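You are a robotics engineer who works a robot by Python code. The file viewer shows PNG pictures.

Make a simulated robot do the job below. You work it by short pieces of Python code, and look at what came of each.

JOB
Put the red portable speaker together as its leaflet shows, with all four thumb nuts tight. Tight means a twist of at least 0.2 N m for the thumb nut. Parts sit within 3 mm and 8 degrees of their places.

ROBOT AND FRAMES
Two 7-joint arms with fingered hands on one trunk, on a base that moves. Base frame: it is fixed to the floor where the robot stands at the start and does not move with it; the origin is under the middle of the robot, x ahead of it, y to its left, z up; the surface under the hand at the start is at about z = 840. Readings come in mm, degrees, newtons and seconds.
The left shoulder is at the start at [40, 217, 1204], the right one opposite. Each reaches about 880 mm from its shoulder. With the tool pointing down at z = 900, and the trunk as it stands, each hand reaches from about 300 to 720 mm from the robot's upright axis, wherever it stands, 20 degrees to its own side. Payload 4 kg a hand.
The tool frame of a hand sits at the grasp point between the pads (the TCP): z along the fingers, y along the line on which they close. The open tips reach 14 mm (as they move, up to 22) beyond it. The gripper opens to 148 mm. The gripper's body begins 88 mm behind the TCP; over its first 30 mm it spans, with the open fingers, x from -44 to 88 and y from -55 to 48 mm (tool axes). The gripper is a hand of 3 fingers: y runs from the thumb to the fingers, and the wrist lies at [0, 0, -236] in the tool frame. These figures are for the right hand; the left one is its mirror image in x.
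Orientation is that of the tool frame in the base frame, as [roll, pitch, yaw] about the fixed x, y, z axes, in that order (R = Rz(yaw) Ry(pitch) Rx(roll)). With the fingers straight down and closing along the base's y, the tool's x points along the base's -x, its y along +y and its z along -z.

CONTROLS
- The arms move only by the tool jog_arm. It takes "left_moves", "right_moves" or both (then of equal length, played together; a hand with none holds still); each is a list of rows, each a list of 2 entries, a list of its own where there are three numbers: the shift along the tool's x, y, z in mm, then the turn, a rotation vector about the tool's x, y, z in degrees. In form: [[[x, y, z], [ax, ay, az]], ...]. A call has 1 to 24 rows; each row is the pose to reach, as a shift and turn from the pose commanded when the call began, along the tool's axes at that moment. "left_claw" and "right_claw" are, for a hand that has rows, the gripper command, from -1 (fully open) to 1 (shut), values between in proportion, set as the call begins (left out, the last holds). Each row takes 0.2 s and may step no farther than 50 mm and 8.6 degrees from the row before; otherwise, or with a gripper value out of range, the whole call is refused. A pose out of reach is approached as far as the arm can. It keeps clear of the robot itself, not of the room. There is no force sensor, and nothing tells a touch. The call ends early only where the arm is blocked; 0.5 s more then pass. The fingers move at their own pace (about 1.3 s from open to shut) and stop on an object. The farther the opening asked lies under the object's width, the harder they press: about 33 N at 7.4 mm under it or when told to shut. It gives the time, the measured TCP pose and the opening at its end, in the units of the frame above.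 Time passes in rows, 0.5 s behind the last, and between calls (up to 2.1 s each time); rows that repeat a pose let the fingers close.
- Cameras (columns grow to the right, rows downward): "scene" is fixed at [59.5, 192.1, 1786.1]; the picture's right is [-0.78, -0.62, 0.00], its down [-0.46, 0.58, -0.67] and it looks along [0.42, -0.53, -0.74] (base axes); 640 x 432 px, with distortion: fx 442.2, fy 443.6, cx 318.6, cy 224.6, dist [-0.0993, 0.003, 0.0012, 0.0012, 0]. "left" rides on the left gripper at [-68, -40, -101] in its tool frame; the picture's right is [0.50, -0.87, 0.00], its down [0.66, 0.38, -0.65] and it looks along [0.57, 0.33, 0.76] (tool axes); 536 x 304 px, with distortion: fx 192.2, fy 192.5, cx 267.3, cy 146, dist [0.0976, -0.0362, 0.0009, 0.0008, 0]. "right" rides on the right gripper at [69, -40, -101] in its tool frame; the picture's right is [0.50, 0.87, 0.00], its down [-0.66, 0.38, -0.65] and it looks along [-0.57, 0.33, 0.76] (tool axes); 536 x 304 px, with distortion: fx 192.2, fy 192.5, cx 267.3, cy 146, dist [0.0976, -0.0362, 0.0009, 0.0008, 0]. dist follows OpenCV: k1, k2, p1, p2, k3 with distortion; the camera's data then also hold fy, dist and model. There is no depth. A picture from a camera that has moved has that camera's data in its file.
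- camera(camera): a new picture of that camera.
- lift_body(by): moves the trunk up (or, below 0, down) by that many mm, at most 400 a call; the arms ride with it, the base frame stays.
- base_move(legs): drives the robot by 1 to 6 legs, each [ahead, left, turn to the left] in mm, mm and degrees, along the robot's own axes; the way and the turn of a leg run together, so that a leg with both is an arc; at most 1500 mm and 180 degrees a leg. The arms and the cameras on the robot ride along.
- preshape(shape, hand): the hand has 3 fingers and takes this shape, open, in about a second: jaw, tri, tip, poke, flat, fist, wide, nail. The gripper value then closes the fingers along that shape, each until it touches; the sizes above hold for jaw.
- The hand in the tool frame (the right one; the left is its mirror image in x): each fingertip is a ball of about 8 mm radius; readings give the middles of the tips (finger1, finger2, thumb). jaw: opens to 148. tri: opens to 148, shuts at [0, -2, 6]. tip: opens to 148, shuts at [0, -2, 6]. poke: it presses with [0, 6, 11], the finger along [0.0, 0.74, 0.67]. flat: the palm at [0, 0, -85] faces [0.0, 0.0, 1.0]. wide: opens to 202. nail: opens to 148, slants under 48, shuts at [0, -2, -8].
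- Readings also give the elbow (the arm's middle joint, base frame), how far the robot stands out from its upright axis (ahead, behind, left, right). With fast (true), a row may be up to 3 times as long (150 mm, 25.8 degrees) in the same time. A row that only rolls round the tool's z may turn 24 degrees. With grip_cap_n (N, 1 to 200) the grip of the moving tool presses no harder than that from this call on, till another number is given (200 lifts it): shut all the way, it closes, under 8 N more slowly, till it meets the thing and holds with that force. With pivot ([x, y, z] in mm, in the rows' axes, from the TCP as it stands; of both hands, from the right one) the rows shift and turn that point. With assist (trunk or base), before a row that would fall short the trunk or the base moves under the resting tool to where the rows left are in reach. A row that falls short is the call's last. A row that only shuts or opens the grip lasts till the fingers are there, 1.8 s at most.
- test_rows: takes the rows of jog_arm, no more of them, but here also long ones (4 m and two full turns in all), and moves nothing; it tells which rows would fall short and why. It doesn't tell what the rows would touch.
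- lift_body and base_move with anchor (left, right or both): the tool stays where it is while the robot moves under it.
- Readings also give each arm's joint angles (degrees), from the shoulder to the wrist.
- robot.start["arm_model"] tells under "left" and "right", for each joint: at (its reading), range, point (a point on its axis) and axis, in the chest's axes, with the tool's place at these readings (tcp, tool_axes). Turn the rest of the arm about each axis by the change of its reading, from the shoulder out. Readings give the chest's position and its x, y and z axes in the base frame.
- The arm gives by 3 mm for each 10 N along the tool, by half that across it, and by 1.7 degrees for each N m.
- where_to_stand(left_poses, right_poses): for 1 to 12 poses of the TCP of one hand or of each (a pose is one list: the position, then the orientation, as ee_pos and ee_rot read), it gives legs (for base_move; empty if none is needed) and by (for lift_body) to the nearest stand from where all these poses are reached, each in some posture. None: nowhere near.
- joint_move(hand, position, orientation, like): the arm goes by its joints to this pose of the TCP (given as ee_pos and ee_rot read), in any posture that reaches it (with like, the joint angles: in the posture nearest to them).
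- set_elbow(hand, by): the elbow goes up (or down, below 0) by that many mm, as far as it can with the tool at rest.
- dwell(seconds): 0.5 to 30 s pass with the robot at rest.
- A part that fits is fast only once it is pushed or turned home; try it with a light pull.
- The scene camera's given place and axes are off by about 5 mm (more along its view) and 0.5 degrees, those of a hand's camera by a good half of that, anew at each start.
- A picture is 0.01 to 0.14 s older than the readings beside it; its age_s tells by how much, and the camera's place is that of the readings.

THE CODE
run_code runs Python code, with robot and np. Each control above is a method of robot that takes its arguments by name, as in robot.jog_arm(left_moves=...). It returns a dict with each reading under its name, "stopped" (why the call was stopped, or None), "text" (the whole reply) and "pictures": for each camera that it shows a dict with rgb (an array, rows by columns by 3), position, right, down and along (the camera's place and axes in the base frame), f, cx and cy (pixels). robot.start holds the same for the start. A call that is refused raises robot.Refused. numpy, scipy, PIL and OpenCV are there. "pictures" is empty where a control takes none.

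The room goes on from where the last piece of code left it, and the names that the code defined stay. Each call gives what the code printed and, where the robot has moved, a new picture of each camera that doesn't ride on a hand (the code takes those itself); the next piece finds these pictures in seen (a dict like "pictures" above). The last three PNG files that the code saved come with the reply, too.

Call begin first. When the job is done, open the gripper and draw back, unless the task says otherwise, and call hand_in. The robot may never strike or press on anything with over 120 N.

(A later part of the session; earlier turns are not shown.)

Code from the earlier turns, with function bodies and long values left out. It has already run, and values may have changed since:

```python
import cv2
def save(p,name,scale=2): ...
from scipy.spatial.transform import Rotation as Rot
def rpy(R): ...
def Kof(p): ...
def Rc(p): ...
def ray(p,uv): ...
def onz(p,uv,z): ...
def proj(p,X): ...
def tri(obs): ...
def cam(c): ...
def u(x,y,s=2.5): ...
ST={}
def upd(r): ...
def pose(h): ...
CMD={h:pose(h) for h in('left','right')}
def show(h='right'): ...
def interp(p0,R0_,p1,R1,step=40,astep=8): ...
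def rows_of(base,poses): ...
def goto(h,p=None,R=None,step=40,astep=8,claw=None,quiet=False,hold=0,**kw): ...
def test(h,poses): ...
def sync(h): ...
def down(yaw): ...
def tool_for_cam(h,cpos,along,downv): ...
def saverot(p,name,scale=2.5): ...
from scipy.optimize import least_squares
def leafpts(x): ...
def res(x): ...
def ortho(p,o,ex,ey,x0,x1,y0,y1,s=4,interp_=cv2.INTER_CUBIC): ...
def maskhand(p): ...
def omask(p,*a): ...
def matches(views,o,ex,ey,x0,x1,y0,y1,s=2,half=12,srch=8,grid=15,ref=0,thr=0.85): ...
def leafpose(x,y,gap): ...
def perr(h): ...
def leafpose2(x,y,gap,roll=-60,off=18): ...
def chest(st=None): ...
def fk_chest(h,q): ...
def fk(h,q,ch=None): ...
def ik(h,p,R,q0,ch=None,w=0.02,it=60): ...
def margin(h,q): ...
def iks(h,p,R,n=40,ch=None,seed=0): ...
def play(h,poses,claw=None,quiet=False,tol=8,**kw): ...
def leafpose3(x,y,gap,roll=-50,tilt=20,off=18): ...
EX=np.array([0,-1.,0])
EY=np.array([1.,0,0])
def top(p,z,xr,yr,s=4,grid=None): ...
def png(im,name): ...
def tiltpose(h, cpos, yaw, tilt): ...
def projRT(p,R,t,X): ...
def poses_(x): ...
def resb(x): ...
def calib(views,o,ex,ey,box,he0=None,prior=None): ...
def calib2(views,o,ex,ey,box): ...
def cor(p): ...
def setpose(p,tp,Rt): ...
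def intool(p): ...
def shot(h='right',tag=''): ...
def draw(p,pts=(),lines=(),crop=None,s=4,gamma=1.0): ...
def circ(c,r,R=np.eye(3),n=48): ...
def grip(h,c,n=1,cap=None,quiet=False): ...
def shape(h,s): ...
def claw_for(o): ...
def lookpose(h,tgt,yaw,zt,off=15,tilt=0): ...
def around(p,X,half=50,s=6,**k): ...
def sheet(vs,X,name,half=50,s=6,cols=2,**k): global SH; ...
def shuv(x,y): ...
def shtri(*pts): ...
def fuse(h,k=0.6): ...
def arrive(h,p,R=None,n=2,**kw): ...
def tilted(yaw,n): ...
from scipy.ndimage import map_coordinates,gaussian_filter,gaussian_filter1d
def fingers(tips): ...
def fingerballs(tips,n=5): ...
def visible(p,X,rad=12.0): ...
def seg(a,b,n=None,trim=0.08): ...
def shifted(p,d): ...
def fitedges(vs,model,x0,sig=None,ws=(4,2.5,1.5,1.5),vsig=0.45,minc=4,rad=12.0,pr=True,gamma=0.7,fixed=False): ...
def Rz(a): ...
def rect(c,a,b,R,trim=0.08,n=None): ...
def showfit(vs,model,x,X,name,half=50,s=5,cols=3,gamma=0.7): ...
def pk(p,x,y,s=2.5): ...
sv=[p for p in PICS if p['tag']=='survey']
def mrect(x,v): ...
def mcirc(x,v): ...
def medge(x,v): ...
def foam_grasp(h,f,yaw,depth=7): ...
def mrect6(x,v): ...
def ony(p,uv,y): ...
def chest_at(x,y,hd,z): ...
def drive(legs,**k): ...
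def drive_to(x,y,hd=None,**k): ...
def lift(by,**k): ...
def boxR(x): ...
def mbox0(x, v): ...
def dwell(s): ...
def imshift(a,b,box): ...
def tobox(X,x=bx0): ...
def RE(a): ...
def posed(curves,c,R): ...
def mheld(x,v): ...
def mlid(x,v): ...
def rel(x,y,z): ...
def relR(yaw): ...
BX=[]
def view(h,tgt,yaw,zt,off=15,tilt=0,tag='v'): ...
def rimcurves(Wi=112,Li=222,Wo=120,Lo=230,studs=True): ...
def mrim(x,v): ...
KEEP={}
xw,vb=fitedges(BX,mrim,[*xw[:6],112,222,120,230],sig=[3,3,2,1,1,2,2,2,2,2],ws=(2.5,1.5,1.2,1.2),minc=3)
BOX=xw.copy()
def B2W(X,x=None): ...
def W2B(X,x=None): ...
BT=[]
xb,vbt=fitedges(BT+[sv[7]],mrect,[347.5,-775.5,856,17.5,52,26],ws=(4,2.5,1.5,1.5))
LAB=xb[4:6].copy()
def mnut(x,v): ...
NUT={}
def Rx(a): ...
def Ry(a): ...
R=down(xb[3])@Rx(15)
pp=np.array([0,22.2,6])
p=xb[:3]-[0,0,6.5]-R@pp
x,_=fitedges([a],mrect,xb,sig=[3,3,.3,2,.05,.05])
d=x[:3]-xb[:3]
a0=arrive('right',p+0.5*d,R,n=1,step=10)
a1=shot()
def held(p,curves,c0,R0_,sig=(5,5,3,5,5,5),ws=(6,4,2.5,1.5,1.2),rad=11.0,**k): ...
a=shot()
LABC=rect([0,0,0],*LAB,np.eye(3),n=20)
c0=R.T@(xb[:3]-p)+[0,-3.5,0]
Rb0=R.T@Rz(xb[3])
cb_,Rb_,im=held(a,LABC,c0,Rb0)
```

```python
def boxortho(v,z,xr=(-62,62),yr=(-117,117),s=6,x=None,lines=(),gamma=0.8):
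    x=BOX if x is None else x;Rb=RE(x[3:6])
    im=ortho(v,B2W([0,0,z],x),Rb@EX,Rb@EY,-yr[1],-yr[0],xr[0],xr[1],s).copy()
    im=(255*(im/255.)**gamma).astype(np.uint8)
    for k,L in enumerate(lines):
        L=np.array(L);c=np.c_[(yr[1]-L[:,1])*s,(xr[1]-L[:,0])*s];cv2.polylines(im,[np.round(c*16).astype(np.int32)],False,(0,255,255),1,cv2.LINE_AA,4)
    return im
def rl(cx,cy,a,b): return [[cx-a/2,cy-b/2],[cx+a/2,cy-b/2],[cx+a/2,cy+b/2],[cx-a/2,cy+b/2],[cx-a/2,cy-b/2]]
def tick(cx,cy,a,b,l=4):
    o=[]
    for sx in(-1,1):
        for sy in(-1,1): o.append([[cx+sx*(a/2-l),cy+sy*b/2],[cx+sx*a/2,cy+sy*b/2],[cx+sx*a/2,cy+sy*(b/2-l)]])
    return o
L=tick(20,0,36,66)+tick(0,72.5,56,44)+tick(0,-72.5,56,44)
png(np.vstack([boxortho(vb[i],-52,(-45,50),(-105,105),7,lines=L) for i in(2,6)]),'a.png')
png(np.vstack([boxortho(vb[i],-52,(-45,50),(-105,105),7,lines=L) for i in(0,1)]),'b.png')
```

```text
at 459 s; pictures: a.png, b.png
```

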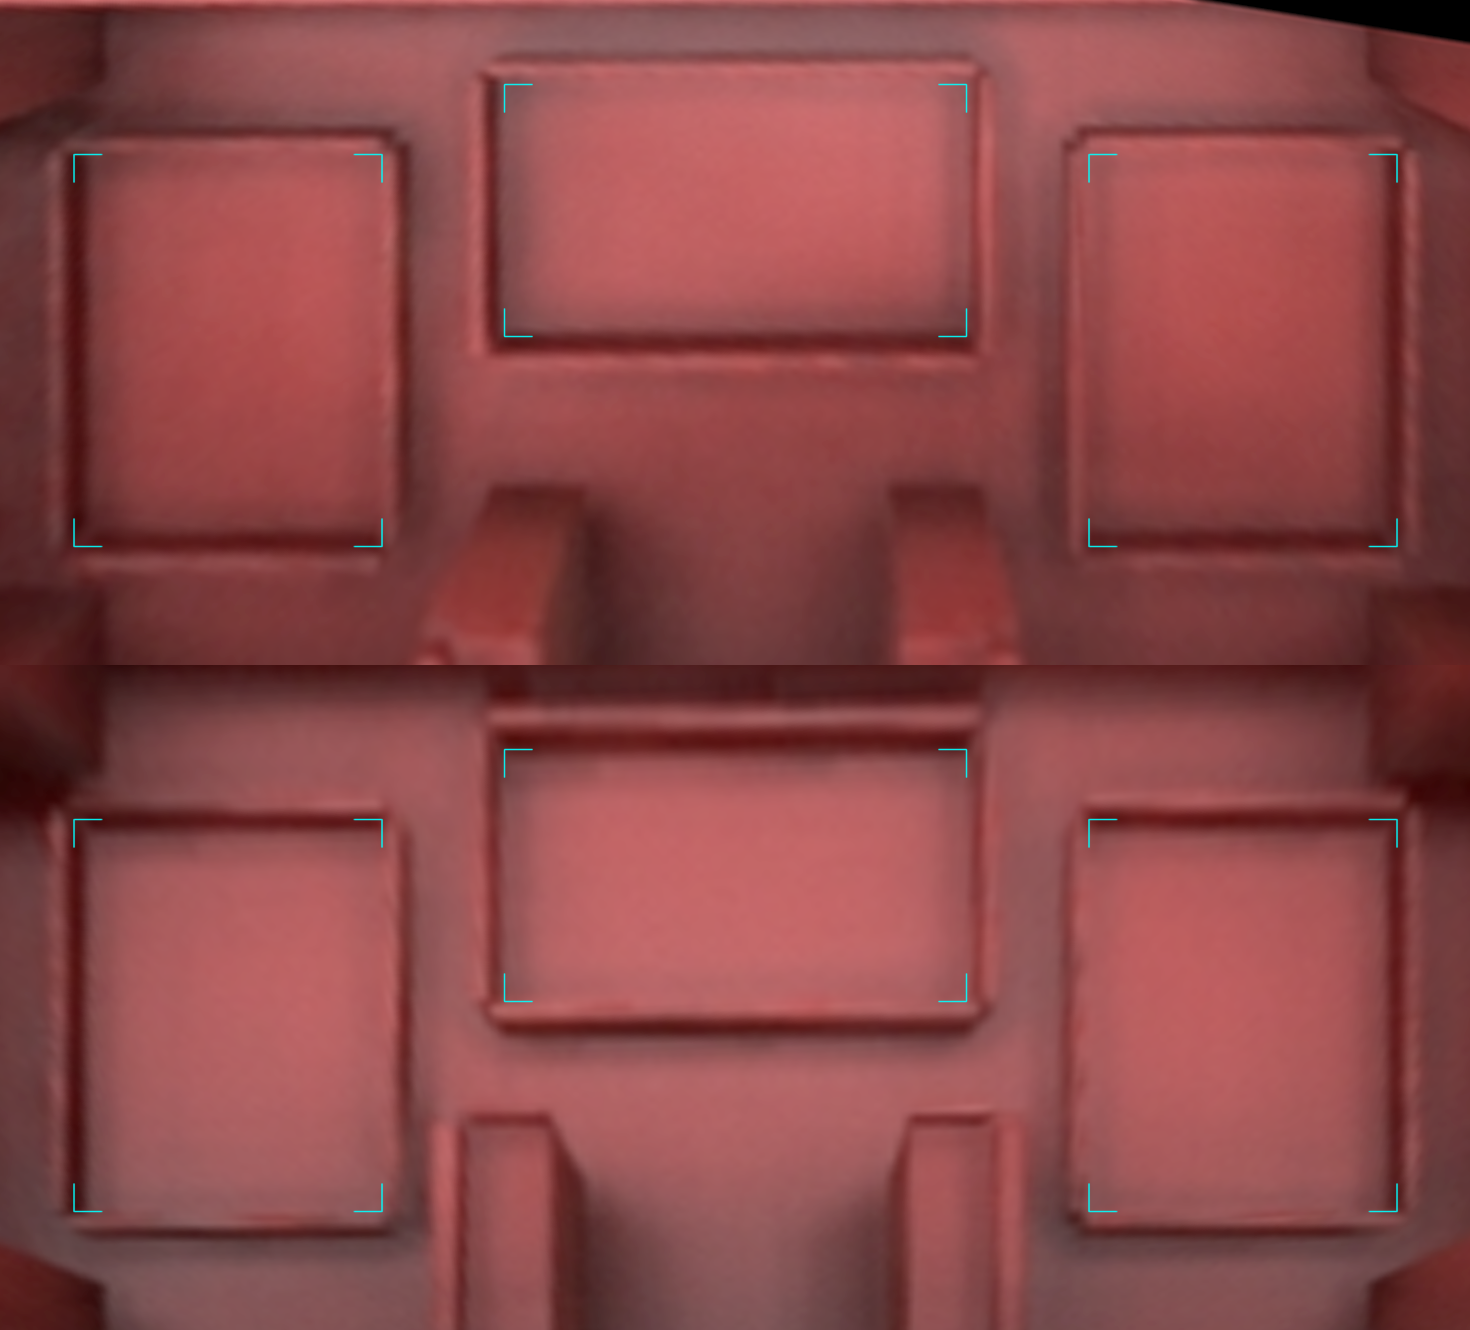

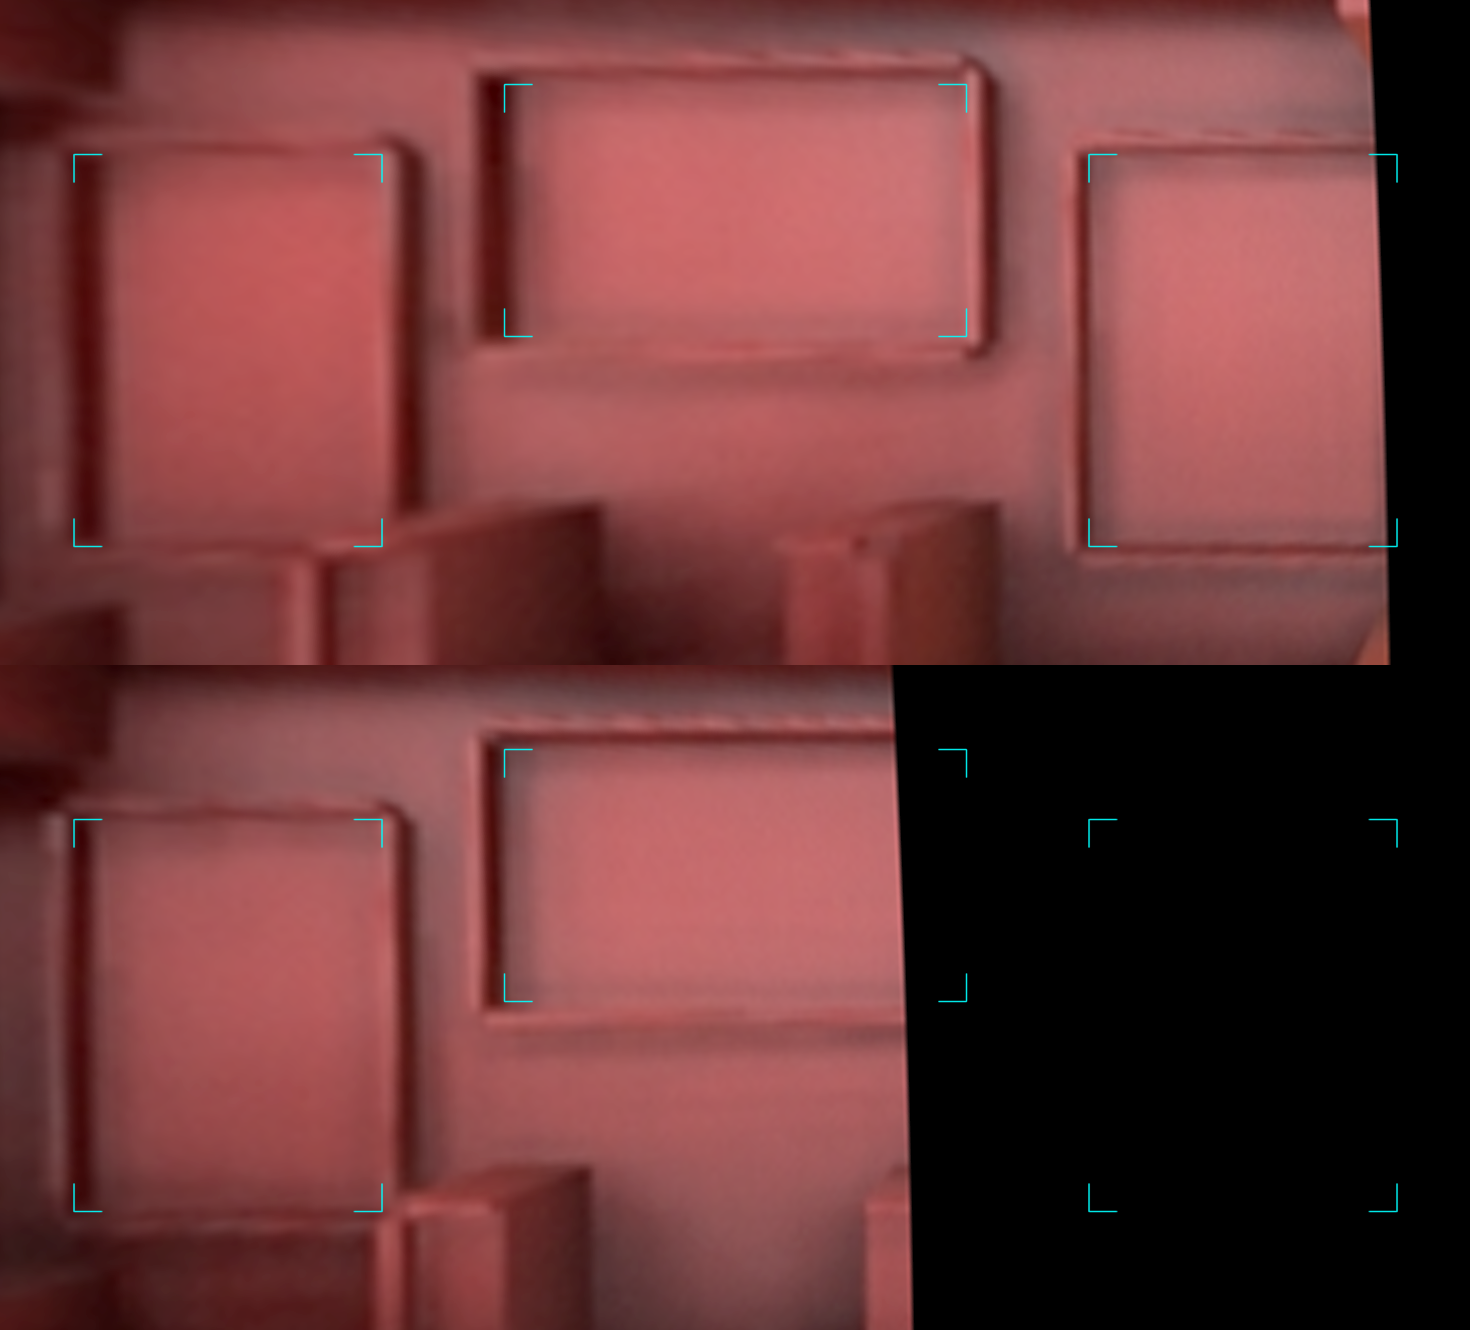

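```python
OBS={'wallB':([56,-115,-63],[60,115,0]),'wallF':([-60,-115,-63],[-56,115,0]),'wallL':([-60,111,-63],[60,115,0]),'wallR':([-60,-115,-63],[60,-111,0]),'floor':([-60,-115,-63],[60,115,-56]),
'pedL':([-56,22,-56],[-22,36,-17.5]),'pedR':([-56,-36,-56],[-22,-22,-17.5])}
for sx in(-1,1):
    for sy in(-1,1):
        OBS[f'post{sx}{sy}']=(np.minimum([36*sx,90*sy,-56],[60*sx,115*sy,0]),np.maximum([36*sx,90*sy,-56],[60*sx,115*sy,0]))
        OBS[f'stud{sx}{sy}']=([45*sx-3,100*sy-3,0],[45*sx+3,100*sy+3,16])
def tips_at(r,rt=None):
    rt=r if rt is None else rt;return [[.866*r,.5*r,6],[-.866*r,.5*r,6],[0,-rt,6]]
def fingers(tips):
    out=[]
    for t in np.array(tips,float):
        r=np.hypot(t[0],t[1]);d=np.array([t[0]/r,t[1]/r,0]) if r>1 else np.array([0,-1,0])
        xs=[5.5,20,31,42,82,110]
        dip=d*np.interp(r,xs,[24,38.5,48,57.5,88,103])+[0,0,np.interp(r,xs,[-4.5,-5,-6,-8,-15,-30])]
        pip=d*np.interp(r,xs,[40,52.5,59,65,78,80])+[0,0,np.interp(r,xs,[-36,-37,-40,-42,-52,-58])]
        if t[2]<-3 and r<45: dip=d*(r+22)+[0,0,-12];pip=d*np.interp(r,xs,[52,62,68,72,78,80])+[0,0,-40]
        out.append(np.array([t,dip,pip,d*39+[0,0,-89]]))
    return out
def clearance(p,R,tips,extra={},rad=8.0,top=3):
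    Bs=W2B(fingerballs(tips,8)@R.T+p);out=[]
    for k,(lo,hi) in {**OBS,**extra}.items():
        d=np.linalg.norm(np.maximum(0,np.maximum(np.array(lo)-Bs,Bs-np.array(hi))),axis=1)-rad;i=d.argmin();out.append((round(float(d[i]),1),k,['f1','f2','th'][i//24],['dist','mid','prox'][(i%24)//8]))
    return sorted(out)[:top]
def toolfor(cw,Rw,c,Rp):
    R=Rw@Rp.T;return np.array(cw)-R@c,R
Rseat=Rz(BOX[5]-90)
pB,RB=toolfor(B2W([20,0,-37]),Rseat,cb_,Rb_);print(pB,rpy(RB))
for r_ in(44.5,50): print(clearance(pB,RB,tips_at(r_)))
goto('right',[345,-700,990],down(-30)@Rx(15),quiet=True)
goto('right',[345,-420,990],RB,quiet=True)
a=arrive('right',pB+[0,0,85],RB)
cb_,Rb_,im=held(a,LABC,cb_,Rb_)
def boxfit(vs,x0=None,sig=(3,3,1,.15,.15,1.5),ws=(3,2,1.2,1.2),**k):
    x0=BOX if x0 is None else x0
    return fitedges(vs,mrim,x0,sig=[*sig,.01,.01,.01,.01],ws=ws,minc=3,**k)
xq,_=boxfit([a]);print(xq[:6]-BOX[:6])
png(draw(a,lines=mrim(xq,a)+[B2W(np.c_[np.array(rl(20,0,38.5,68.5)),[-52]*5],xq)],s=2.8,gamma=.7),'a.png')
```

```text
[ 359.3 -219.5  868.8] [-164.8   -0.2  -91.8]
[(3.7, 'floor', 'f2', 'dist'), (12.7, 'wallB', 'th', 'dist'), (19.6, 'pedL', 'f2', 'mid')]
[(3.0, 'floor', 'f2', 'dist'), (18.0, 'wallB', 'th', 'dist'), (20.2, 'pedL', 'f2', 'mid')]
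arrive right [ 358.1 -219.   954.9] err [-1.3  0.5  1.1] [-0.1  0.   0. ] q [  92.   22.  -94.  121. -140.  109.   65.]
fit [-0.39 18.23  0.63 -1.17 -0.32  0.  ] sd [0.22 0.21 0.39 0.72 0.4  0.24] n 80 med px 0.03
fit [ 322.79 -217.77  901.95   -0.07    0.05   -2.08  112.28  222.81  120.58  230.73] sd [0.04 0.1  0.11 0.09 0.12 0.05 0.01 0.01 0.01 0.01] n 144 med px 0.14
[-0.5  0.4  0.6 -0.1 -0.1 -0.1]
at 466 s; pictures: scene, a.png
```

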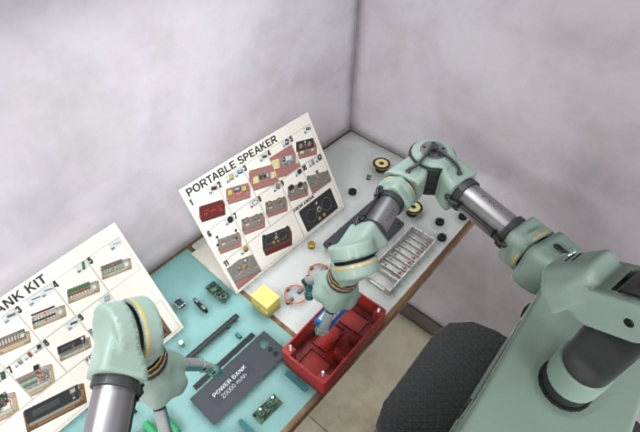

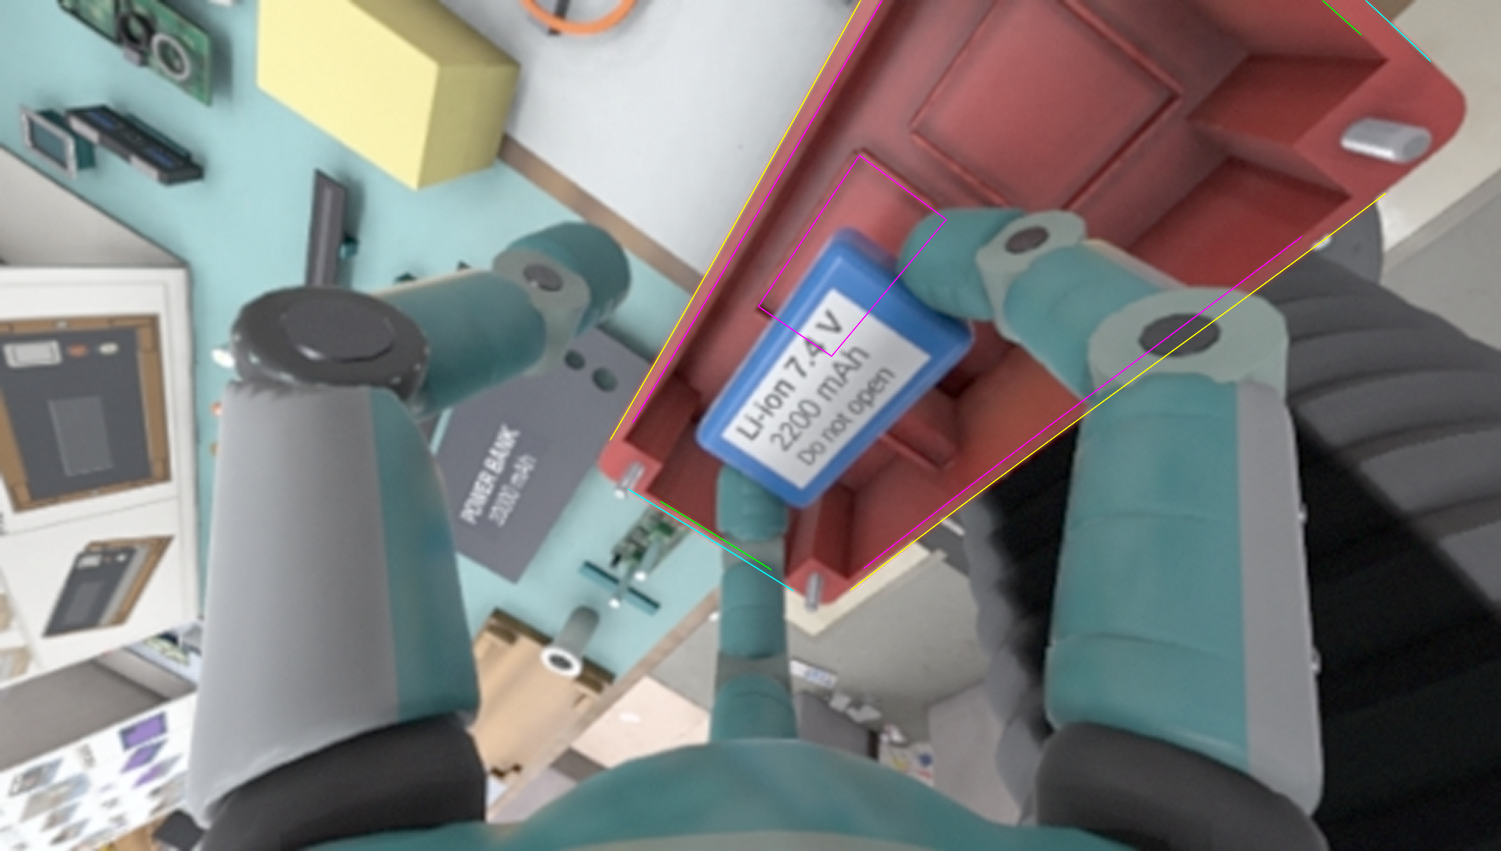

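```python
class Part: pass
def measure(h,P,bx=True,pr=True,**k):
    a=shot(h,'servo')
    P.c,P.R,P.im=held(a,P.curves,P.c,P.R,sig=getattr(P,'sig',(3,3,2,3,3,3)),ws=(3,2,1.2,1.2),pr=False,**k)
    xq,_=boxfit([a],pr=False) if bx else (BOX,0)
    P.a=a;P.xq=xq
    cw=a['tp']+a['tR']@P.c;Rw=a['tR']@P.R
    P.cb=W2B(cw,xq);P.Rb=RE(xq[3:6]).T@Rw
    if pr: print('part in box',np.array2string(P.cb,precision=2),rpy(P.Rb),'| in tool',P.c,'| box d',xq[:3]-BOX[:3],'| tcp-cmd',a['tp']-CMD[h][0])
    return P.cb,P.Rb
def correct(h,P,cb,Rb=None,step=8,rot=True,gain=1.0):
    """move so that the part comes to cb,Rb (box frame), relative to the last measure"""
    Rx_=RE(P.xq[3:6]);p0,R0_=CMD[h]
    dR=Rx_@(Rb@P.Rb.T)@Rx_.T if (rot and Rb is not None) else np.eye(3)
    cw=p0+R0_@P.c+gain*(Rx_@(np.array(cb)-P.cb));R=dR@R0_
    goto(h,cw-R@P.c,R,step=step,astep=4,quiet=True)
P=Part();P.curves=LABC;P.c=cb_;P.R=Rb_
measure('right',P);correct('right',P,[20,0,-37+40],Rz(-90),step=15)
measure('right',P);correct('right',P,[20,0,-37+11],Rz(-90),step=10)
measure('right',P);correct('right',P,[20,0,-37+9],Rz(-90))
measure('right',P)
a=P.a;png(draw(a,lines=mrim(P.xq,a)+[B2W(np.c_[np.array(rl(20,0,38.5,68.5)),[-52]*5],P.xq)],s=2.8,gamma=.7),'a.png')
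```

```text
part in box [18.25  0.39 47.85] [ -1.2   0.3 -89.9] | in tool [-0.4 18.3  0.7] | box d [-0.7  0.3  0.4] | tcp-cmd [-1.1  0.5  1.2]
part in box [20.33  0.01  1.82] [ -0.1   0.3 -89.8] | in tool [-0.4 18.2  0.7] | box d [-0.6 -0.1  0.8] | tcp-cmd [-0.6  0.1  0.3]
part in box [ 19.77  -1.65 -25.59] [  0.2  -0.1 -89.8] | in tool [-0.4 18.3  0.7] | box d [-0.7  0.7  0.1] | tcp-cmd [-1.1 -0.7  0.1]
part in box [ 20.53  -0.8  -28.26] [  0.1  -0.2 -90.4] | in tool [-0.4 18.3  0.7] | box d [0.4 1.4 0.3] | tcp-cmd [ 0.5 -0.9  0.1]
at 470 s; pictures: scene, a.png
```

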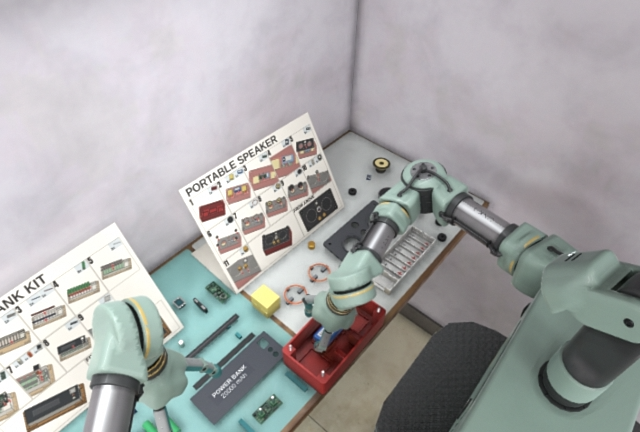

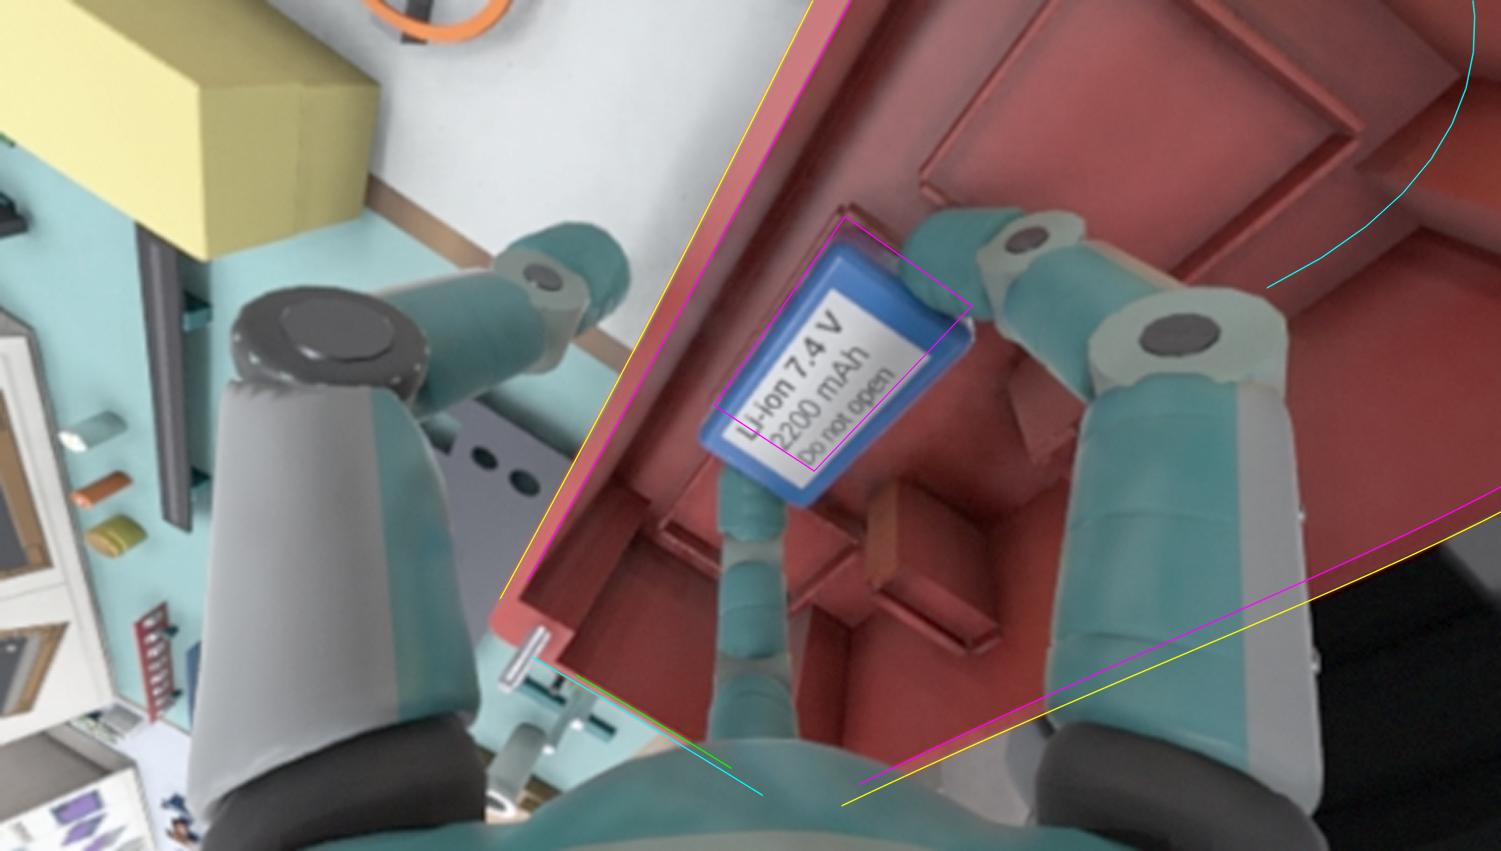

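```python
import inspect
class Valley(np.ndarray): pass
def asv(a): return np.asarray(a).view(Valley)
def fitedges(vs,model,x0,sig=None,ws=(4,2.5,1.5,1.5),vsig=0.45,minc=4,rad=12.0,pr=True,gamma=0.7,fixed=False,occ=None):
    x0=np.array(x0,float);nx=len(x0);sig=np.full(nx,20.) if sig is None else np.array(sig,float)
    z=np.r_[x0,np.zeros(3*len(vs))]
    IM=[255*(np.asarray(v['rgb'])/255.)**gamma for v in vs]
    for w in ws:
        obs=[]
        for k,v in enumerate(vs):
            vv=shifted(v,z[nx+3*k:nx+3*k+3]) if v['h']!='scene' else v
            C=model(z[:nx],v);val=np.concatenate([np.full(len(c),isinstance(c,Valley)) for c in C]);C=[np.asarray(c) for c in C]
            X=np.vstack(C);uv=[proj(vv,c) for c in C];T=np.vstack([np.gradient(a,axis=0) for a in uv]);uv=np.vstack(uv)
            T/=np.linalg.norm(T,axis=1,keepdims=True)+1e-9;N=np.c_[-T[:,1],T[:,0]]
            ok=visible(vv,X,rad);s=np.arange(-w-3,w+3.01,0.25)
            if occ is not None: ok&=~occ(vv,X,z[:nx])
            prof=0
            for tt in(-1,0,1):
                Q=uv[:,None]+s[None,:,None]*N[:,None]+tt*T[:,None]*0.8
                prof=prof+np.stack([map_coordinates(IM[k][...,c],[Q[...,1],Q[...,0]],order=1,mode='nearest') for c in range(3)],-1)/3
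            g=np.linalg.norm(gaussian_filter1d(prof,2.0,axis=1,order=1),axis=2)*4
            if val.any(): g[val]=np.maximum(0,gaussian_filter1d(prof[val].mean(2),4.0,axis=1,order=2,mode='nearest')*16*2)
            pk_=(g[:,1:-1]>=g[:,:-2])&(g[:,1:-1]>g[:,2:])&(np.abs(s[1:-1])<=w)
            sc=g[:,1:-1]*pk_*np.exp(-s[1:-1]**2/(2*w*w));j=sc.argmax(1)+1;i=np.arange(len(j))
            ok&=(sc.max(1)>0)&(g[i,j]>minc)
            den=g[i,j-1]-2*g[i,j]+g[i,j+1];off=s[j]+0.25*np.clip(0.5*(g[i,j-1]-g[i,j+1])/np.where(den<0,den,-1),-1,1)
            obs.append((ok,(uv+off[:,None]*N)[ok],N[ok],Rc(v)))
        def res(z):
            r=[np.zeros(0)]
            for k,(v,(ok,e,N,R_)) in enumerate(zip(vs,obs)):
                if not ok.any(): continue
                X=np.vstack([np.asarray(c) for c in model(z[:nx],v)])[ok]
                d=((projRT(v,R_,v['position']+z[nx+3*k:nx+3*k+3],X)-e)*N).sum(1)/0.4
                r.append(np.sign(d)*np.sqrt(2*np.log1p(d*d/2)))
            return np.r_[np.concatenate(r),(z[:nx]-x0)/sig,z[nx:]/(1e-3 if fixed or len(vs)==1 else vsig)]
        f=least_squares(res,z,x_scale=1.0,max_nfev=30);z=f.x
    n=sum(o[0].sum() for o in obs)
    try: sd=np.sqrt(np.diag(np.linalg.inv(f.jac.T@f.jac)))[:nx]
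    except Exception: sd=0*x0
    global LASTFIT;LASTFIT=dict(sd=sd,n=n,med=np.median(np.abs(f.fun[:n]))*.4 if n else 0)
    if pr: print('fit',np.array2string(z[:nx],precision=2),'sd',np.array2string(sd,precision=2),'n',n,'med px %.2f'%LASTFIT['med'])
    return z[:nx],[shifted(v,z[nx+3*k:nx+3*k+3]) if v['h']!='scene' else v for k,v in enumerate(vs)]
def posed(curves,c,R): return [(asv(np.array(c)+np.asarray(k)@R.T) if isinstance(k,Valley) else np.array(c)+k@R.T) for k in curves]
def rayhit(o,X,lo,hi,eps=1.0):
    D=X-o;L=np.linalg.norm(D,axis=1);D=D/L[:,None];D=np.where(np.abs(D)<1e-9,1e-9,D)
    t1=(np.array(lo)-o)/D;t2=(np.array(hi)-o)/D;tn=np.minimum(t1,t2).max(1);tf=np.maximum(t1,t2).min(1)
    return (tf>tn+0.3)&(tn<L-eps-1.5)&(tf>0)
INBOX={}   # extra occluders in box frame
def boxocc(v,X,x):
    o=W2B(v['position'],x);Xb=W2B(X,x);m=np.zeros(len(X),bool)
    for k,(lo,hi) in {**OBS,**INBOX}.items():
        if k!='floor': m|=rayhit(o,Xb,lo,hi)
    return m
FR=dict(z=-54,t=2,bx=20,ba=38.5,bb=68.5,fy=72.3,fa=57.5,fb=45.5)
def framecurves(cp,g):
    out=[];zz,t,bx_,ba,bb,fy,fa,fb=g
    for cx,cy,a,b,cx0,cy0,a0,b0 in [(bx_,0,ba,bb,20,0,38.5,68.5),(0,fy,fa,fb,0,72.3,57.5,45.5),(0,-fy,fa,fb,0,-72.3,57.5,45.5)]:
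        for s in(-1,1):
            d=s*(cx0+s*a0/2-cp[0])
            if abs(d)>28: e=a/2 if d>0 else a/2+t;out.append(asv(seg([cx+s*e,cy-b/2,zz],[cx+s*e,cy+b/2,zz],16,0.1)))
            d=s*(cy0+s*b0/2-cp[1])
            if abs(d)>28: e=b/2 if d>0 else b/2+t;out.append(asv(seg([cx-a/2,cy+s*e,zz],[cx+a/2,cy+s*e,zz],16,0.1)))
    return out
FG=np.array([-54,2,20,38.5,68.5,72.3,57.5,45.5])
def mfull(x,v):
    cp=KEEP.setdefault((v['id'],'cp'),W2B(v['position'],x))
    return mrim(x,v)+posed(framecurves(cp,x[10:18] if len(x)>10 else FG),x[:3],RE(x[3:6]))
xf,vb=fitedges(BX,mfull,[*BOX,*FG],sig=[2,2,2,.1,.1,1,1,1,1,1,3,1,2,2,2,2,2,2],ws=(2.5,1.5,1.2,1.2),minc=3,occ=boxocc)
```

```text
fit [ 323.24 -217.84  901.39   -0.06   -0.01   -1.97  112.22  222.63  120.53  230.66  -54.05    1.89   20.06   39.34   69.75   72.23   57.37   45.52] sd [0.17 0.19 0.34 0.03 0.03 0.01 0.21 0.42 0.23 0.44 0.19 0.09 0.06 0.14 0.17 0.14 0.16 0.15] n 1925 med px 0.14
at 470 s; pictures: none, as the robot has not moved
```

```python
BOX=xf[:10].copy();FG=xf[10:].copy()
def boxfit(vs,x0=None,sig=(2,2,1,.12,.12,1.0),ws=(2.5,1.5,1.2),extra_occ=None,**k):
    x0=BOX if x0 is None else x0;dims=BOX[6:10]
    m=lambda x,v: mfull(np.r_[x,dims],v)
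    oc=boxocc if extra_occ is None else (lambda v,X,x: boxocc(v,X,x)|extra_occ(v,X))
    x,vv=fitedges(vs,m,x0[:6],sig=sig,ws=ws,minc=3,occ=oc,**k);return np.r_[x,dims],vv
def measure(h,P,pr=True,**k):
    a=shot(h,'servo')
    P.c,P.R,P.im=held(a,P.curves,P.c,P.R,sig=getattr(P,'sig',(3,3,2,3,3,3)),ws=(3,2,1.2,1.2),pr=False,**k)
    cw=a['tp']+a['tR']@P.c;Rw=a['tR']@P.R
    eo=(lambda v,X: rayhit((v['position']-cw)@Rw,(X-cw)@Rw,np.array(P.box[0])-2,np.array(P.box[1])+2,eps=-2)) if hasattr(P,'box') else None
    xq,_=boxfit([a],pr=False,extra_occ=eo)
    P.a=a;P.xq=xq
    P.cb=W2B(cw,xq);P.Rb=RE(xq[3:6]).T@Rw
    if pr: print('part in box',np.array2string(P.cb,precision=2),rpy(P.Rb),'| in tool',P.c,'| box d',xq[:3]-BOX[:3],'sd',np.array2string(LASTFIT['sd'][:3],precision=2),'| tcp-cmd',a['tp']-CMD[h][0])
    return P.cb,P.Rb
def dbg(P,name='a.png',s=2.8):
    a=P.a;L=[np.asarray(c) for c in mfull(P.xq,a)];L=[c[visible(a,c)&~boxocc(a,c,P.xq)] for c in L];L=[c for c in L if len(c)>1]
    png(draw(a,lines=L+posed(P.curves,a['tp']+a['tR']@P.c,a['tR']@P.R),s=s,gamma=.7),name)
P.box=([-34,-19,-19],[34,19,0])
measure('right',P);correct('right',P,[20,0,-37+7],Rz(-90))
measure('right',P);dbg(P)
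```

```text
part in box [ 20.59   0.15 -28.19] [ -0.1  -0.2 -90.4] | in tool [-0.4 18.3  0.7] | box d [0.3 0.1 0.2] sd [0.03 0.09 0.07] | tcp-cmd [ 0.5 -0.9  0.2]
part in box [ 20.47   1.36 -29.5 ] [ -0.2   0.2 -89.9] | in tool [-0.5 18.2  0.7] | box d [-0.4 -0.5  0.5] sd [0.03 0.09 0.08] | tcp-cmd [ 0.4 -0.2  0.8]
at 470 s; pictures: scene, a.png
```

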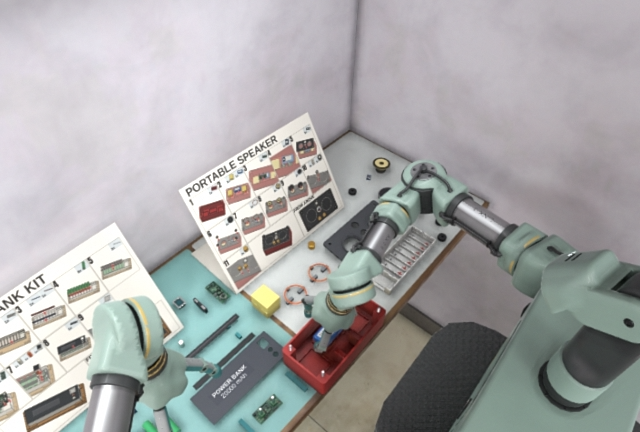

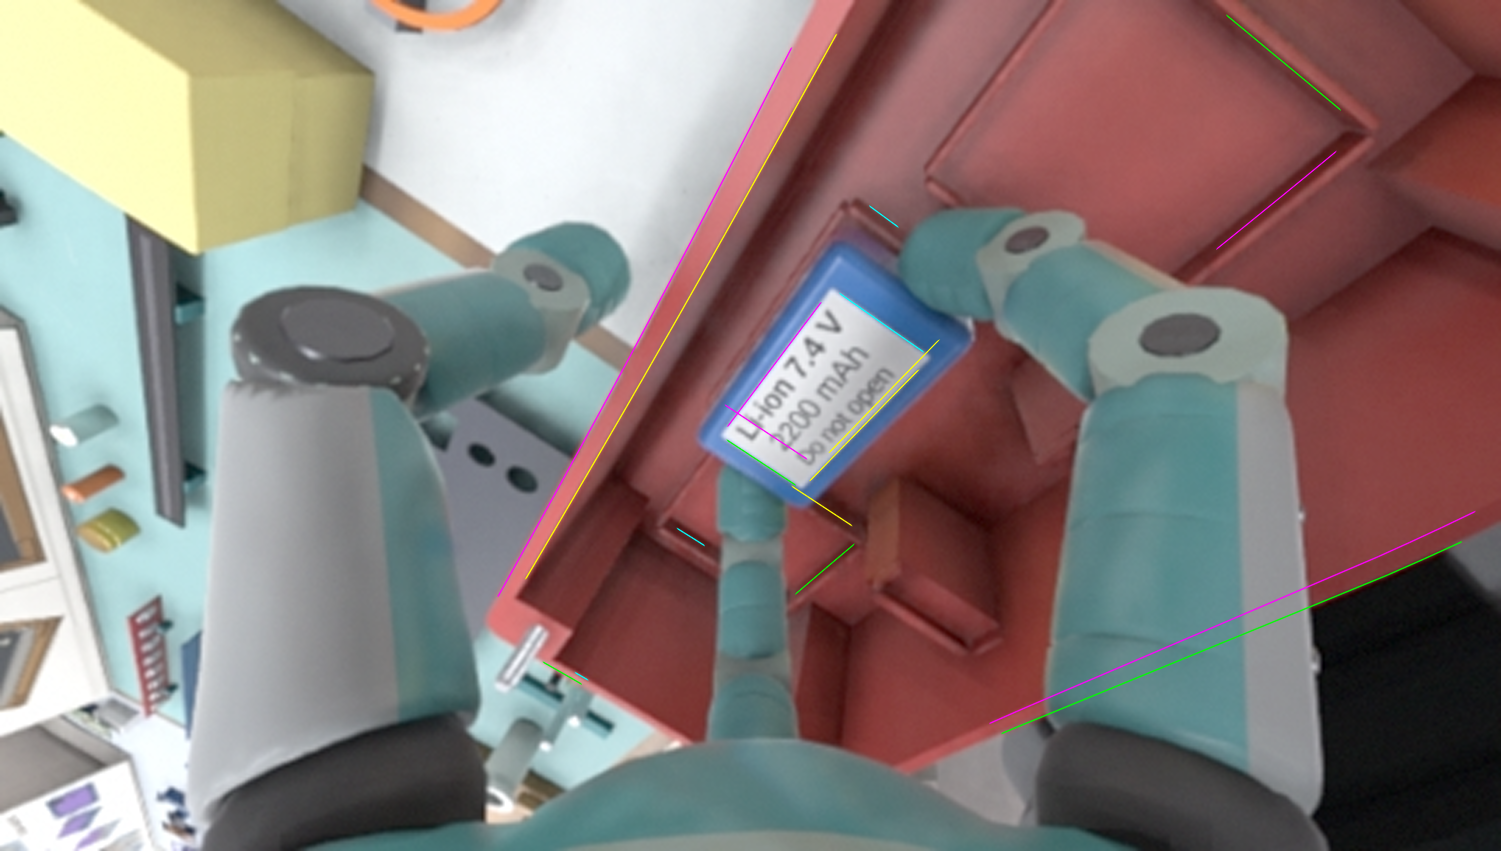

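```python
dwell(0.6);measure('right',P)
correct('right',P,[20,0,-37+7],rot=False);measure('right',P)
dwell(0.6);measure('right',P)
correct('right',P,[20,0,-37+6],rot=False);measure('right',P)
```

```text
part in box [ 20.08   0.9  -30.01] [ -0.3   0.3 -89.9] | in tool [-0.5 18.2  0.7] | box d [-0.3 -0.5  0.4] sd [0.03 0.09 0.08] | tcp-cmd [ 0.  -0.6  0.3]
part in box [ 20.25  -0.41 -29.65] [ -0.2   0.2 -89.9] | in tool [-0.5 18.2  0.7] | box d [-0.4 -0.5  0. ] sd [0.03 0.09 0.07] | tcp-cmd [ 0.1 -1.   0.2]
part in box [ 20.36  -0.41 -29.48] [ -0.2   0.2 -89.9] | in tool [-0.5 18.2  0.7] | box d [-0.4 -0.4  0. ] sd [0.03 0.09 0.08] | tcp-cmd [ 0.2 -1.   0.3]
part in box [ 20.07   1.16 -30.49] [ -0.3  -0.3 -90. ] | in tool [-0.4 18.1  0.7] | box d [-0.3 -1.   0.3] sd [0.03 0.12 0.11] | tcp-cmd [ 0.4 -0.   1.2]
at 473 s; pictures: scene
```

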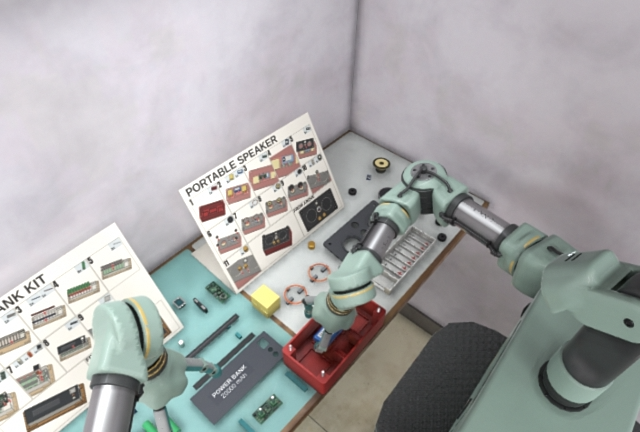

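```python
def nudge(h,P,xy,dz,gain=0.7,step=4):
    Rx_=RE(P.xq[3:6]);d=np.r_[gain*(np.array(xy)-P.cb[:2]),dz]
    goto(h,CMD[h][0]+Rx_@d,step=step,quiet=True)
for dz in [-2,-2,-2,-2]:
    nudge('right',P,[20,0],dz,gain=0.6);measure('right',P)
dbg(P)
```

```text
part in box [ 19.86   1.44 -32.21] [  0.1   0.3 -89.8] | in tool [-0.6 18.   0.7] | box d [-0.1 -0.4  0.4] sd [0.03 0.09 0.07] | tcp-cmd [0.3 1.  1.4]
part in box [ 19.92   1.33 -32.32] [  0.1   0.3 -89.8] | in tool [-0.8 18.1  0.6] | box d [-0.1 -0.6  0.4] sd [0.03 0.09 0.07] | tcp-cmd [0.5 1.4 3.3]
part in box [ 19.89   1.38 -32.57] [  0.1   0.5 -89.8] | in tool [-0.8 18.1  0.6] | box d [ 0.  -0.6  0.5] sd [0.03 0.09 0.07] | tcp-cmd [0.5 2.2 5.1]
part in box [ 19.93   1.33 -32.68] [  0.1   0.4 -89.8] | in tool [-0.8 18.   0.6] | box d [-0.3 -0.8  0.2] sd [0.03 0.09 0.07] | tcp-cmd [0.2 2.9 6.7]
at 475 s; pictures: scene, a.png
```

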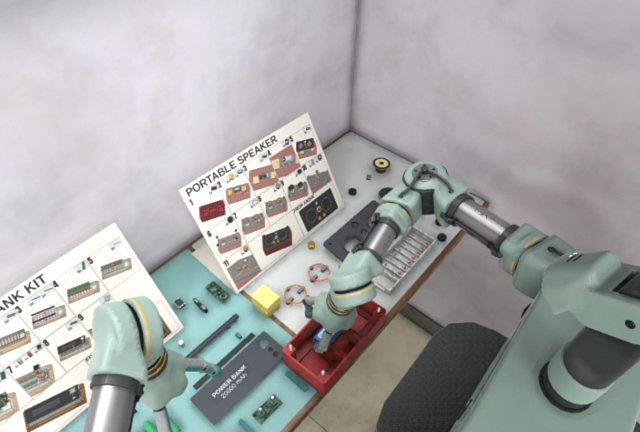

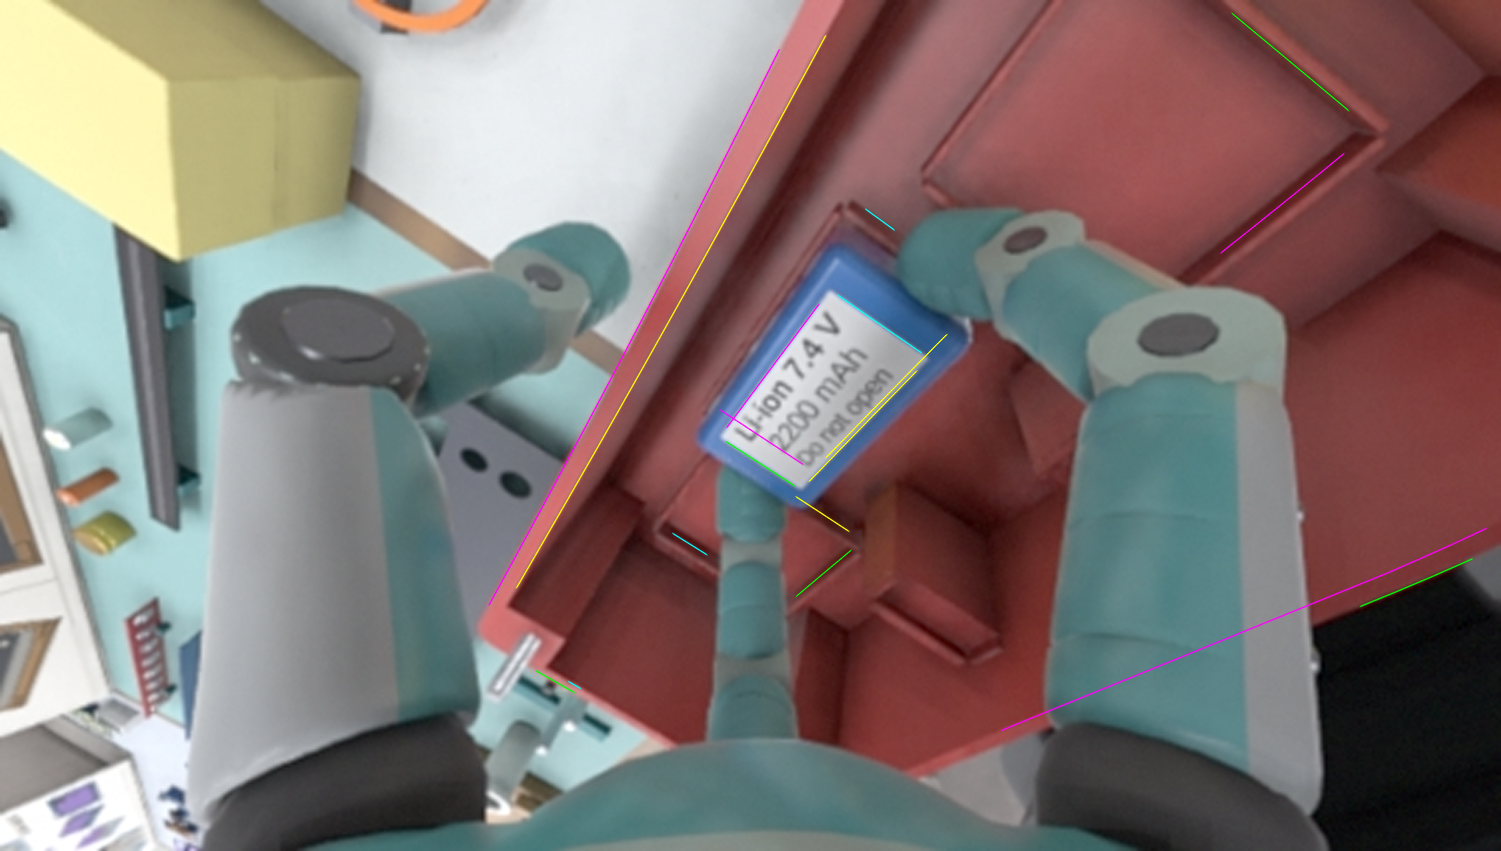

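```python
def rmove(h,d,step=4,**k): goto(h,CMD[h][0]+Rz(BOX[5])@np.array(d,float),step=step,quiet=True,**k)
rmove('right',[0,0.8,5.0]);measure('right',P)
rmove('right',[0,0,1.5]);measure('right',P)
```

```text
part in box [ 19.93   0.46 -32.49] [  0.1   0.4 -89.7] | in tool [-0.8 18.1  0.7] | box d [ 0.2 -0.7  0.7] sd [0.03 0.09 0.07] | tcp-cmd [0.6 1.2 2.5]
part in box [ 19.87   0.09 -31.34] [ -0.2  -0.2 -89.7] | in tool [-0.8 18.2  0.8] | box d [-0.5 -1.2 -0.2] sd [0.04 0.14 0.13] | tcp-cmd [-0.   0.6  1.4]
at 476 s; pictures: scene
```

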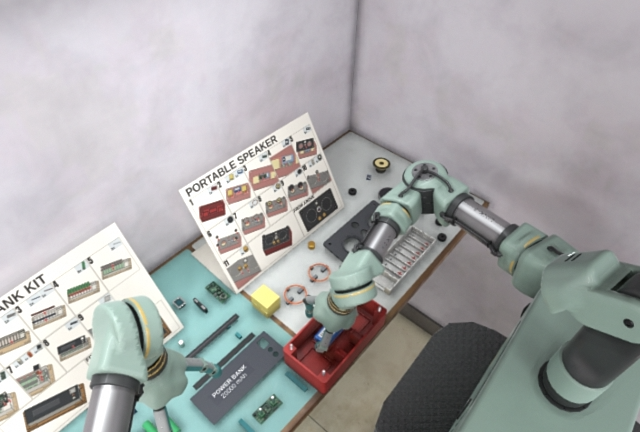

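```python
rmove('right',[0,-0.5,-3]);measure('right',P)
rmove('right',[0,0,-2]);measure('right',P)
```

```text
part in box [ 19.87   0.26 -31.59] [ -0.1  -0.2 -89.6] | in tool [-0.8 18.3  0.7] | box d [-0.6 -1.5 -0.3] sd [0.04 0.15 0.13] | tcp-cmd [0.  1.  3.9]
part in box [ 19.85  -1.45 -31.22] [  0.1  -0.  -89.6] | in tool [-0.7 18.1  0.6] | box d [-1.  -0.9 -1.1] sd [0.05 0.32 0.15] | tcp-cmd [-0.6 -0.1  5.3]
at 477 s; pictures: scene
```

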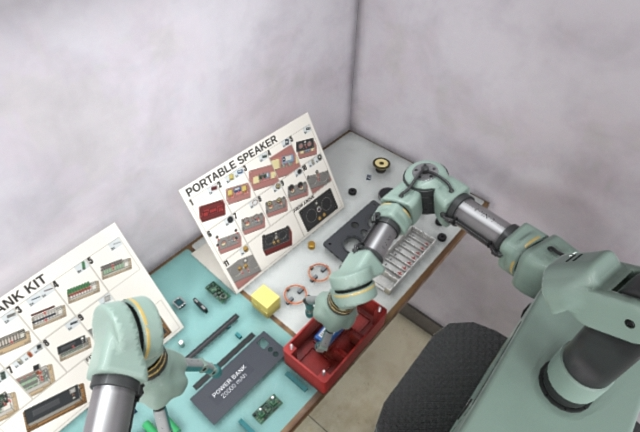

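```python
rmove('right',[0,0,3.5]);measure('right',P)
a=P.a
grip('left',claw_for(100),quiet=True)
p,R=lookpose('left',(330,-105),-60,1010,0,tilt=0)
goto('left',[330,0,1040],down(-60),quiet=True);goto('left',[335,-75,975],down(-62))
b=shot('left')
png(np.hstack([draw(a,crop=(230,50,370,200),s=5,gamma=.6),around(b,B2W([20,0,-45]),50,7.5,gamma=.6)[0]]),'a.png');save(b,'b.png',2.5)
```

```text
part in box [ 20.05  -0.78 -32.8 ] [ -0.   -0.  -89.5] | in tool [-0.8 18.4  0.7] | box d [-0.1 -1.3 -0.8] sd [0.04 0.27 0.1 ] | tcp-cmd [ 0.7 -0.2  0.7]
t=482.0 left pos [334.4 -76.7 976.6] rot [-179.8    0.2  -62.1] open 99.3 q [  92.   30.  -87.  119. -124.  113.   81.] elb [ 305.  200. 1202.] stopped None
at 482 s; pictures: scene, a.png, b.png
```

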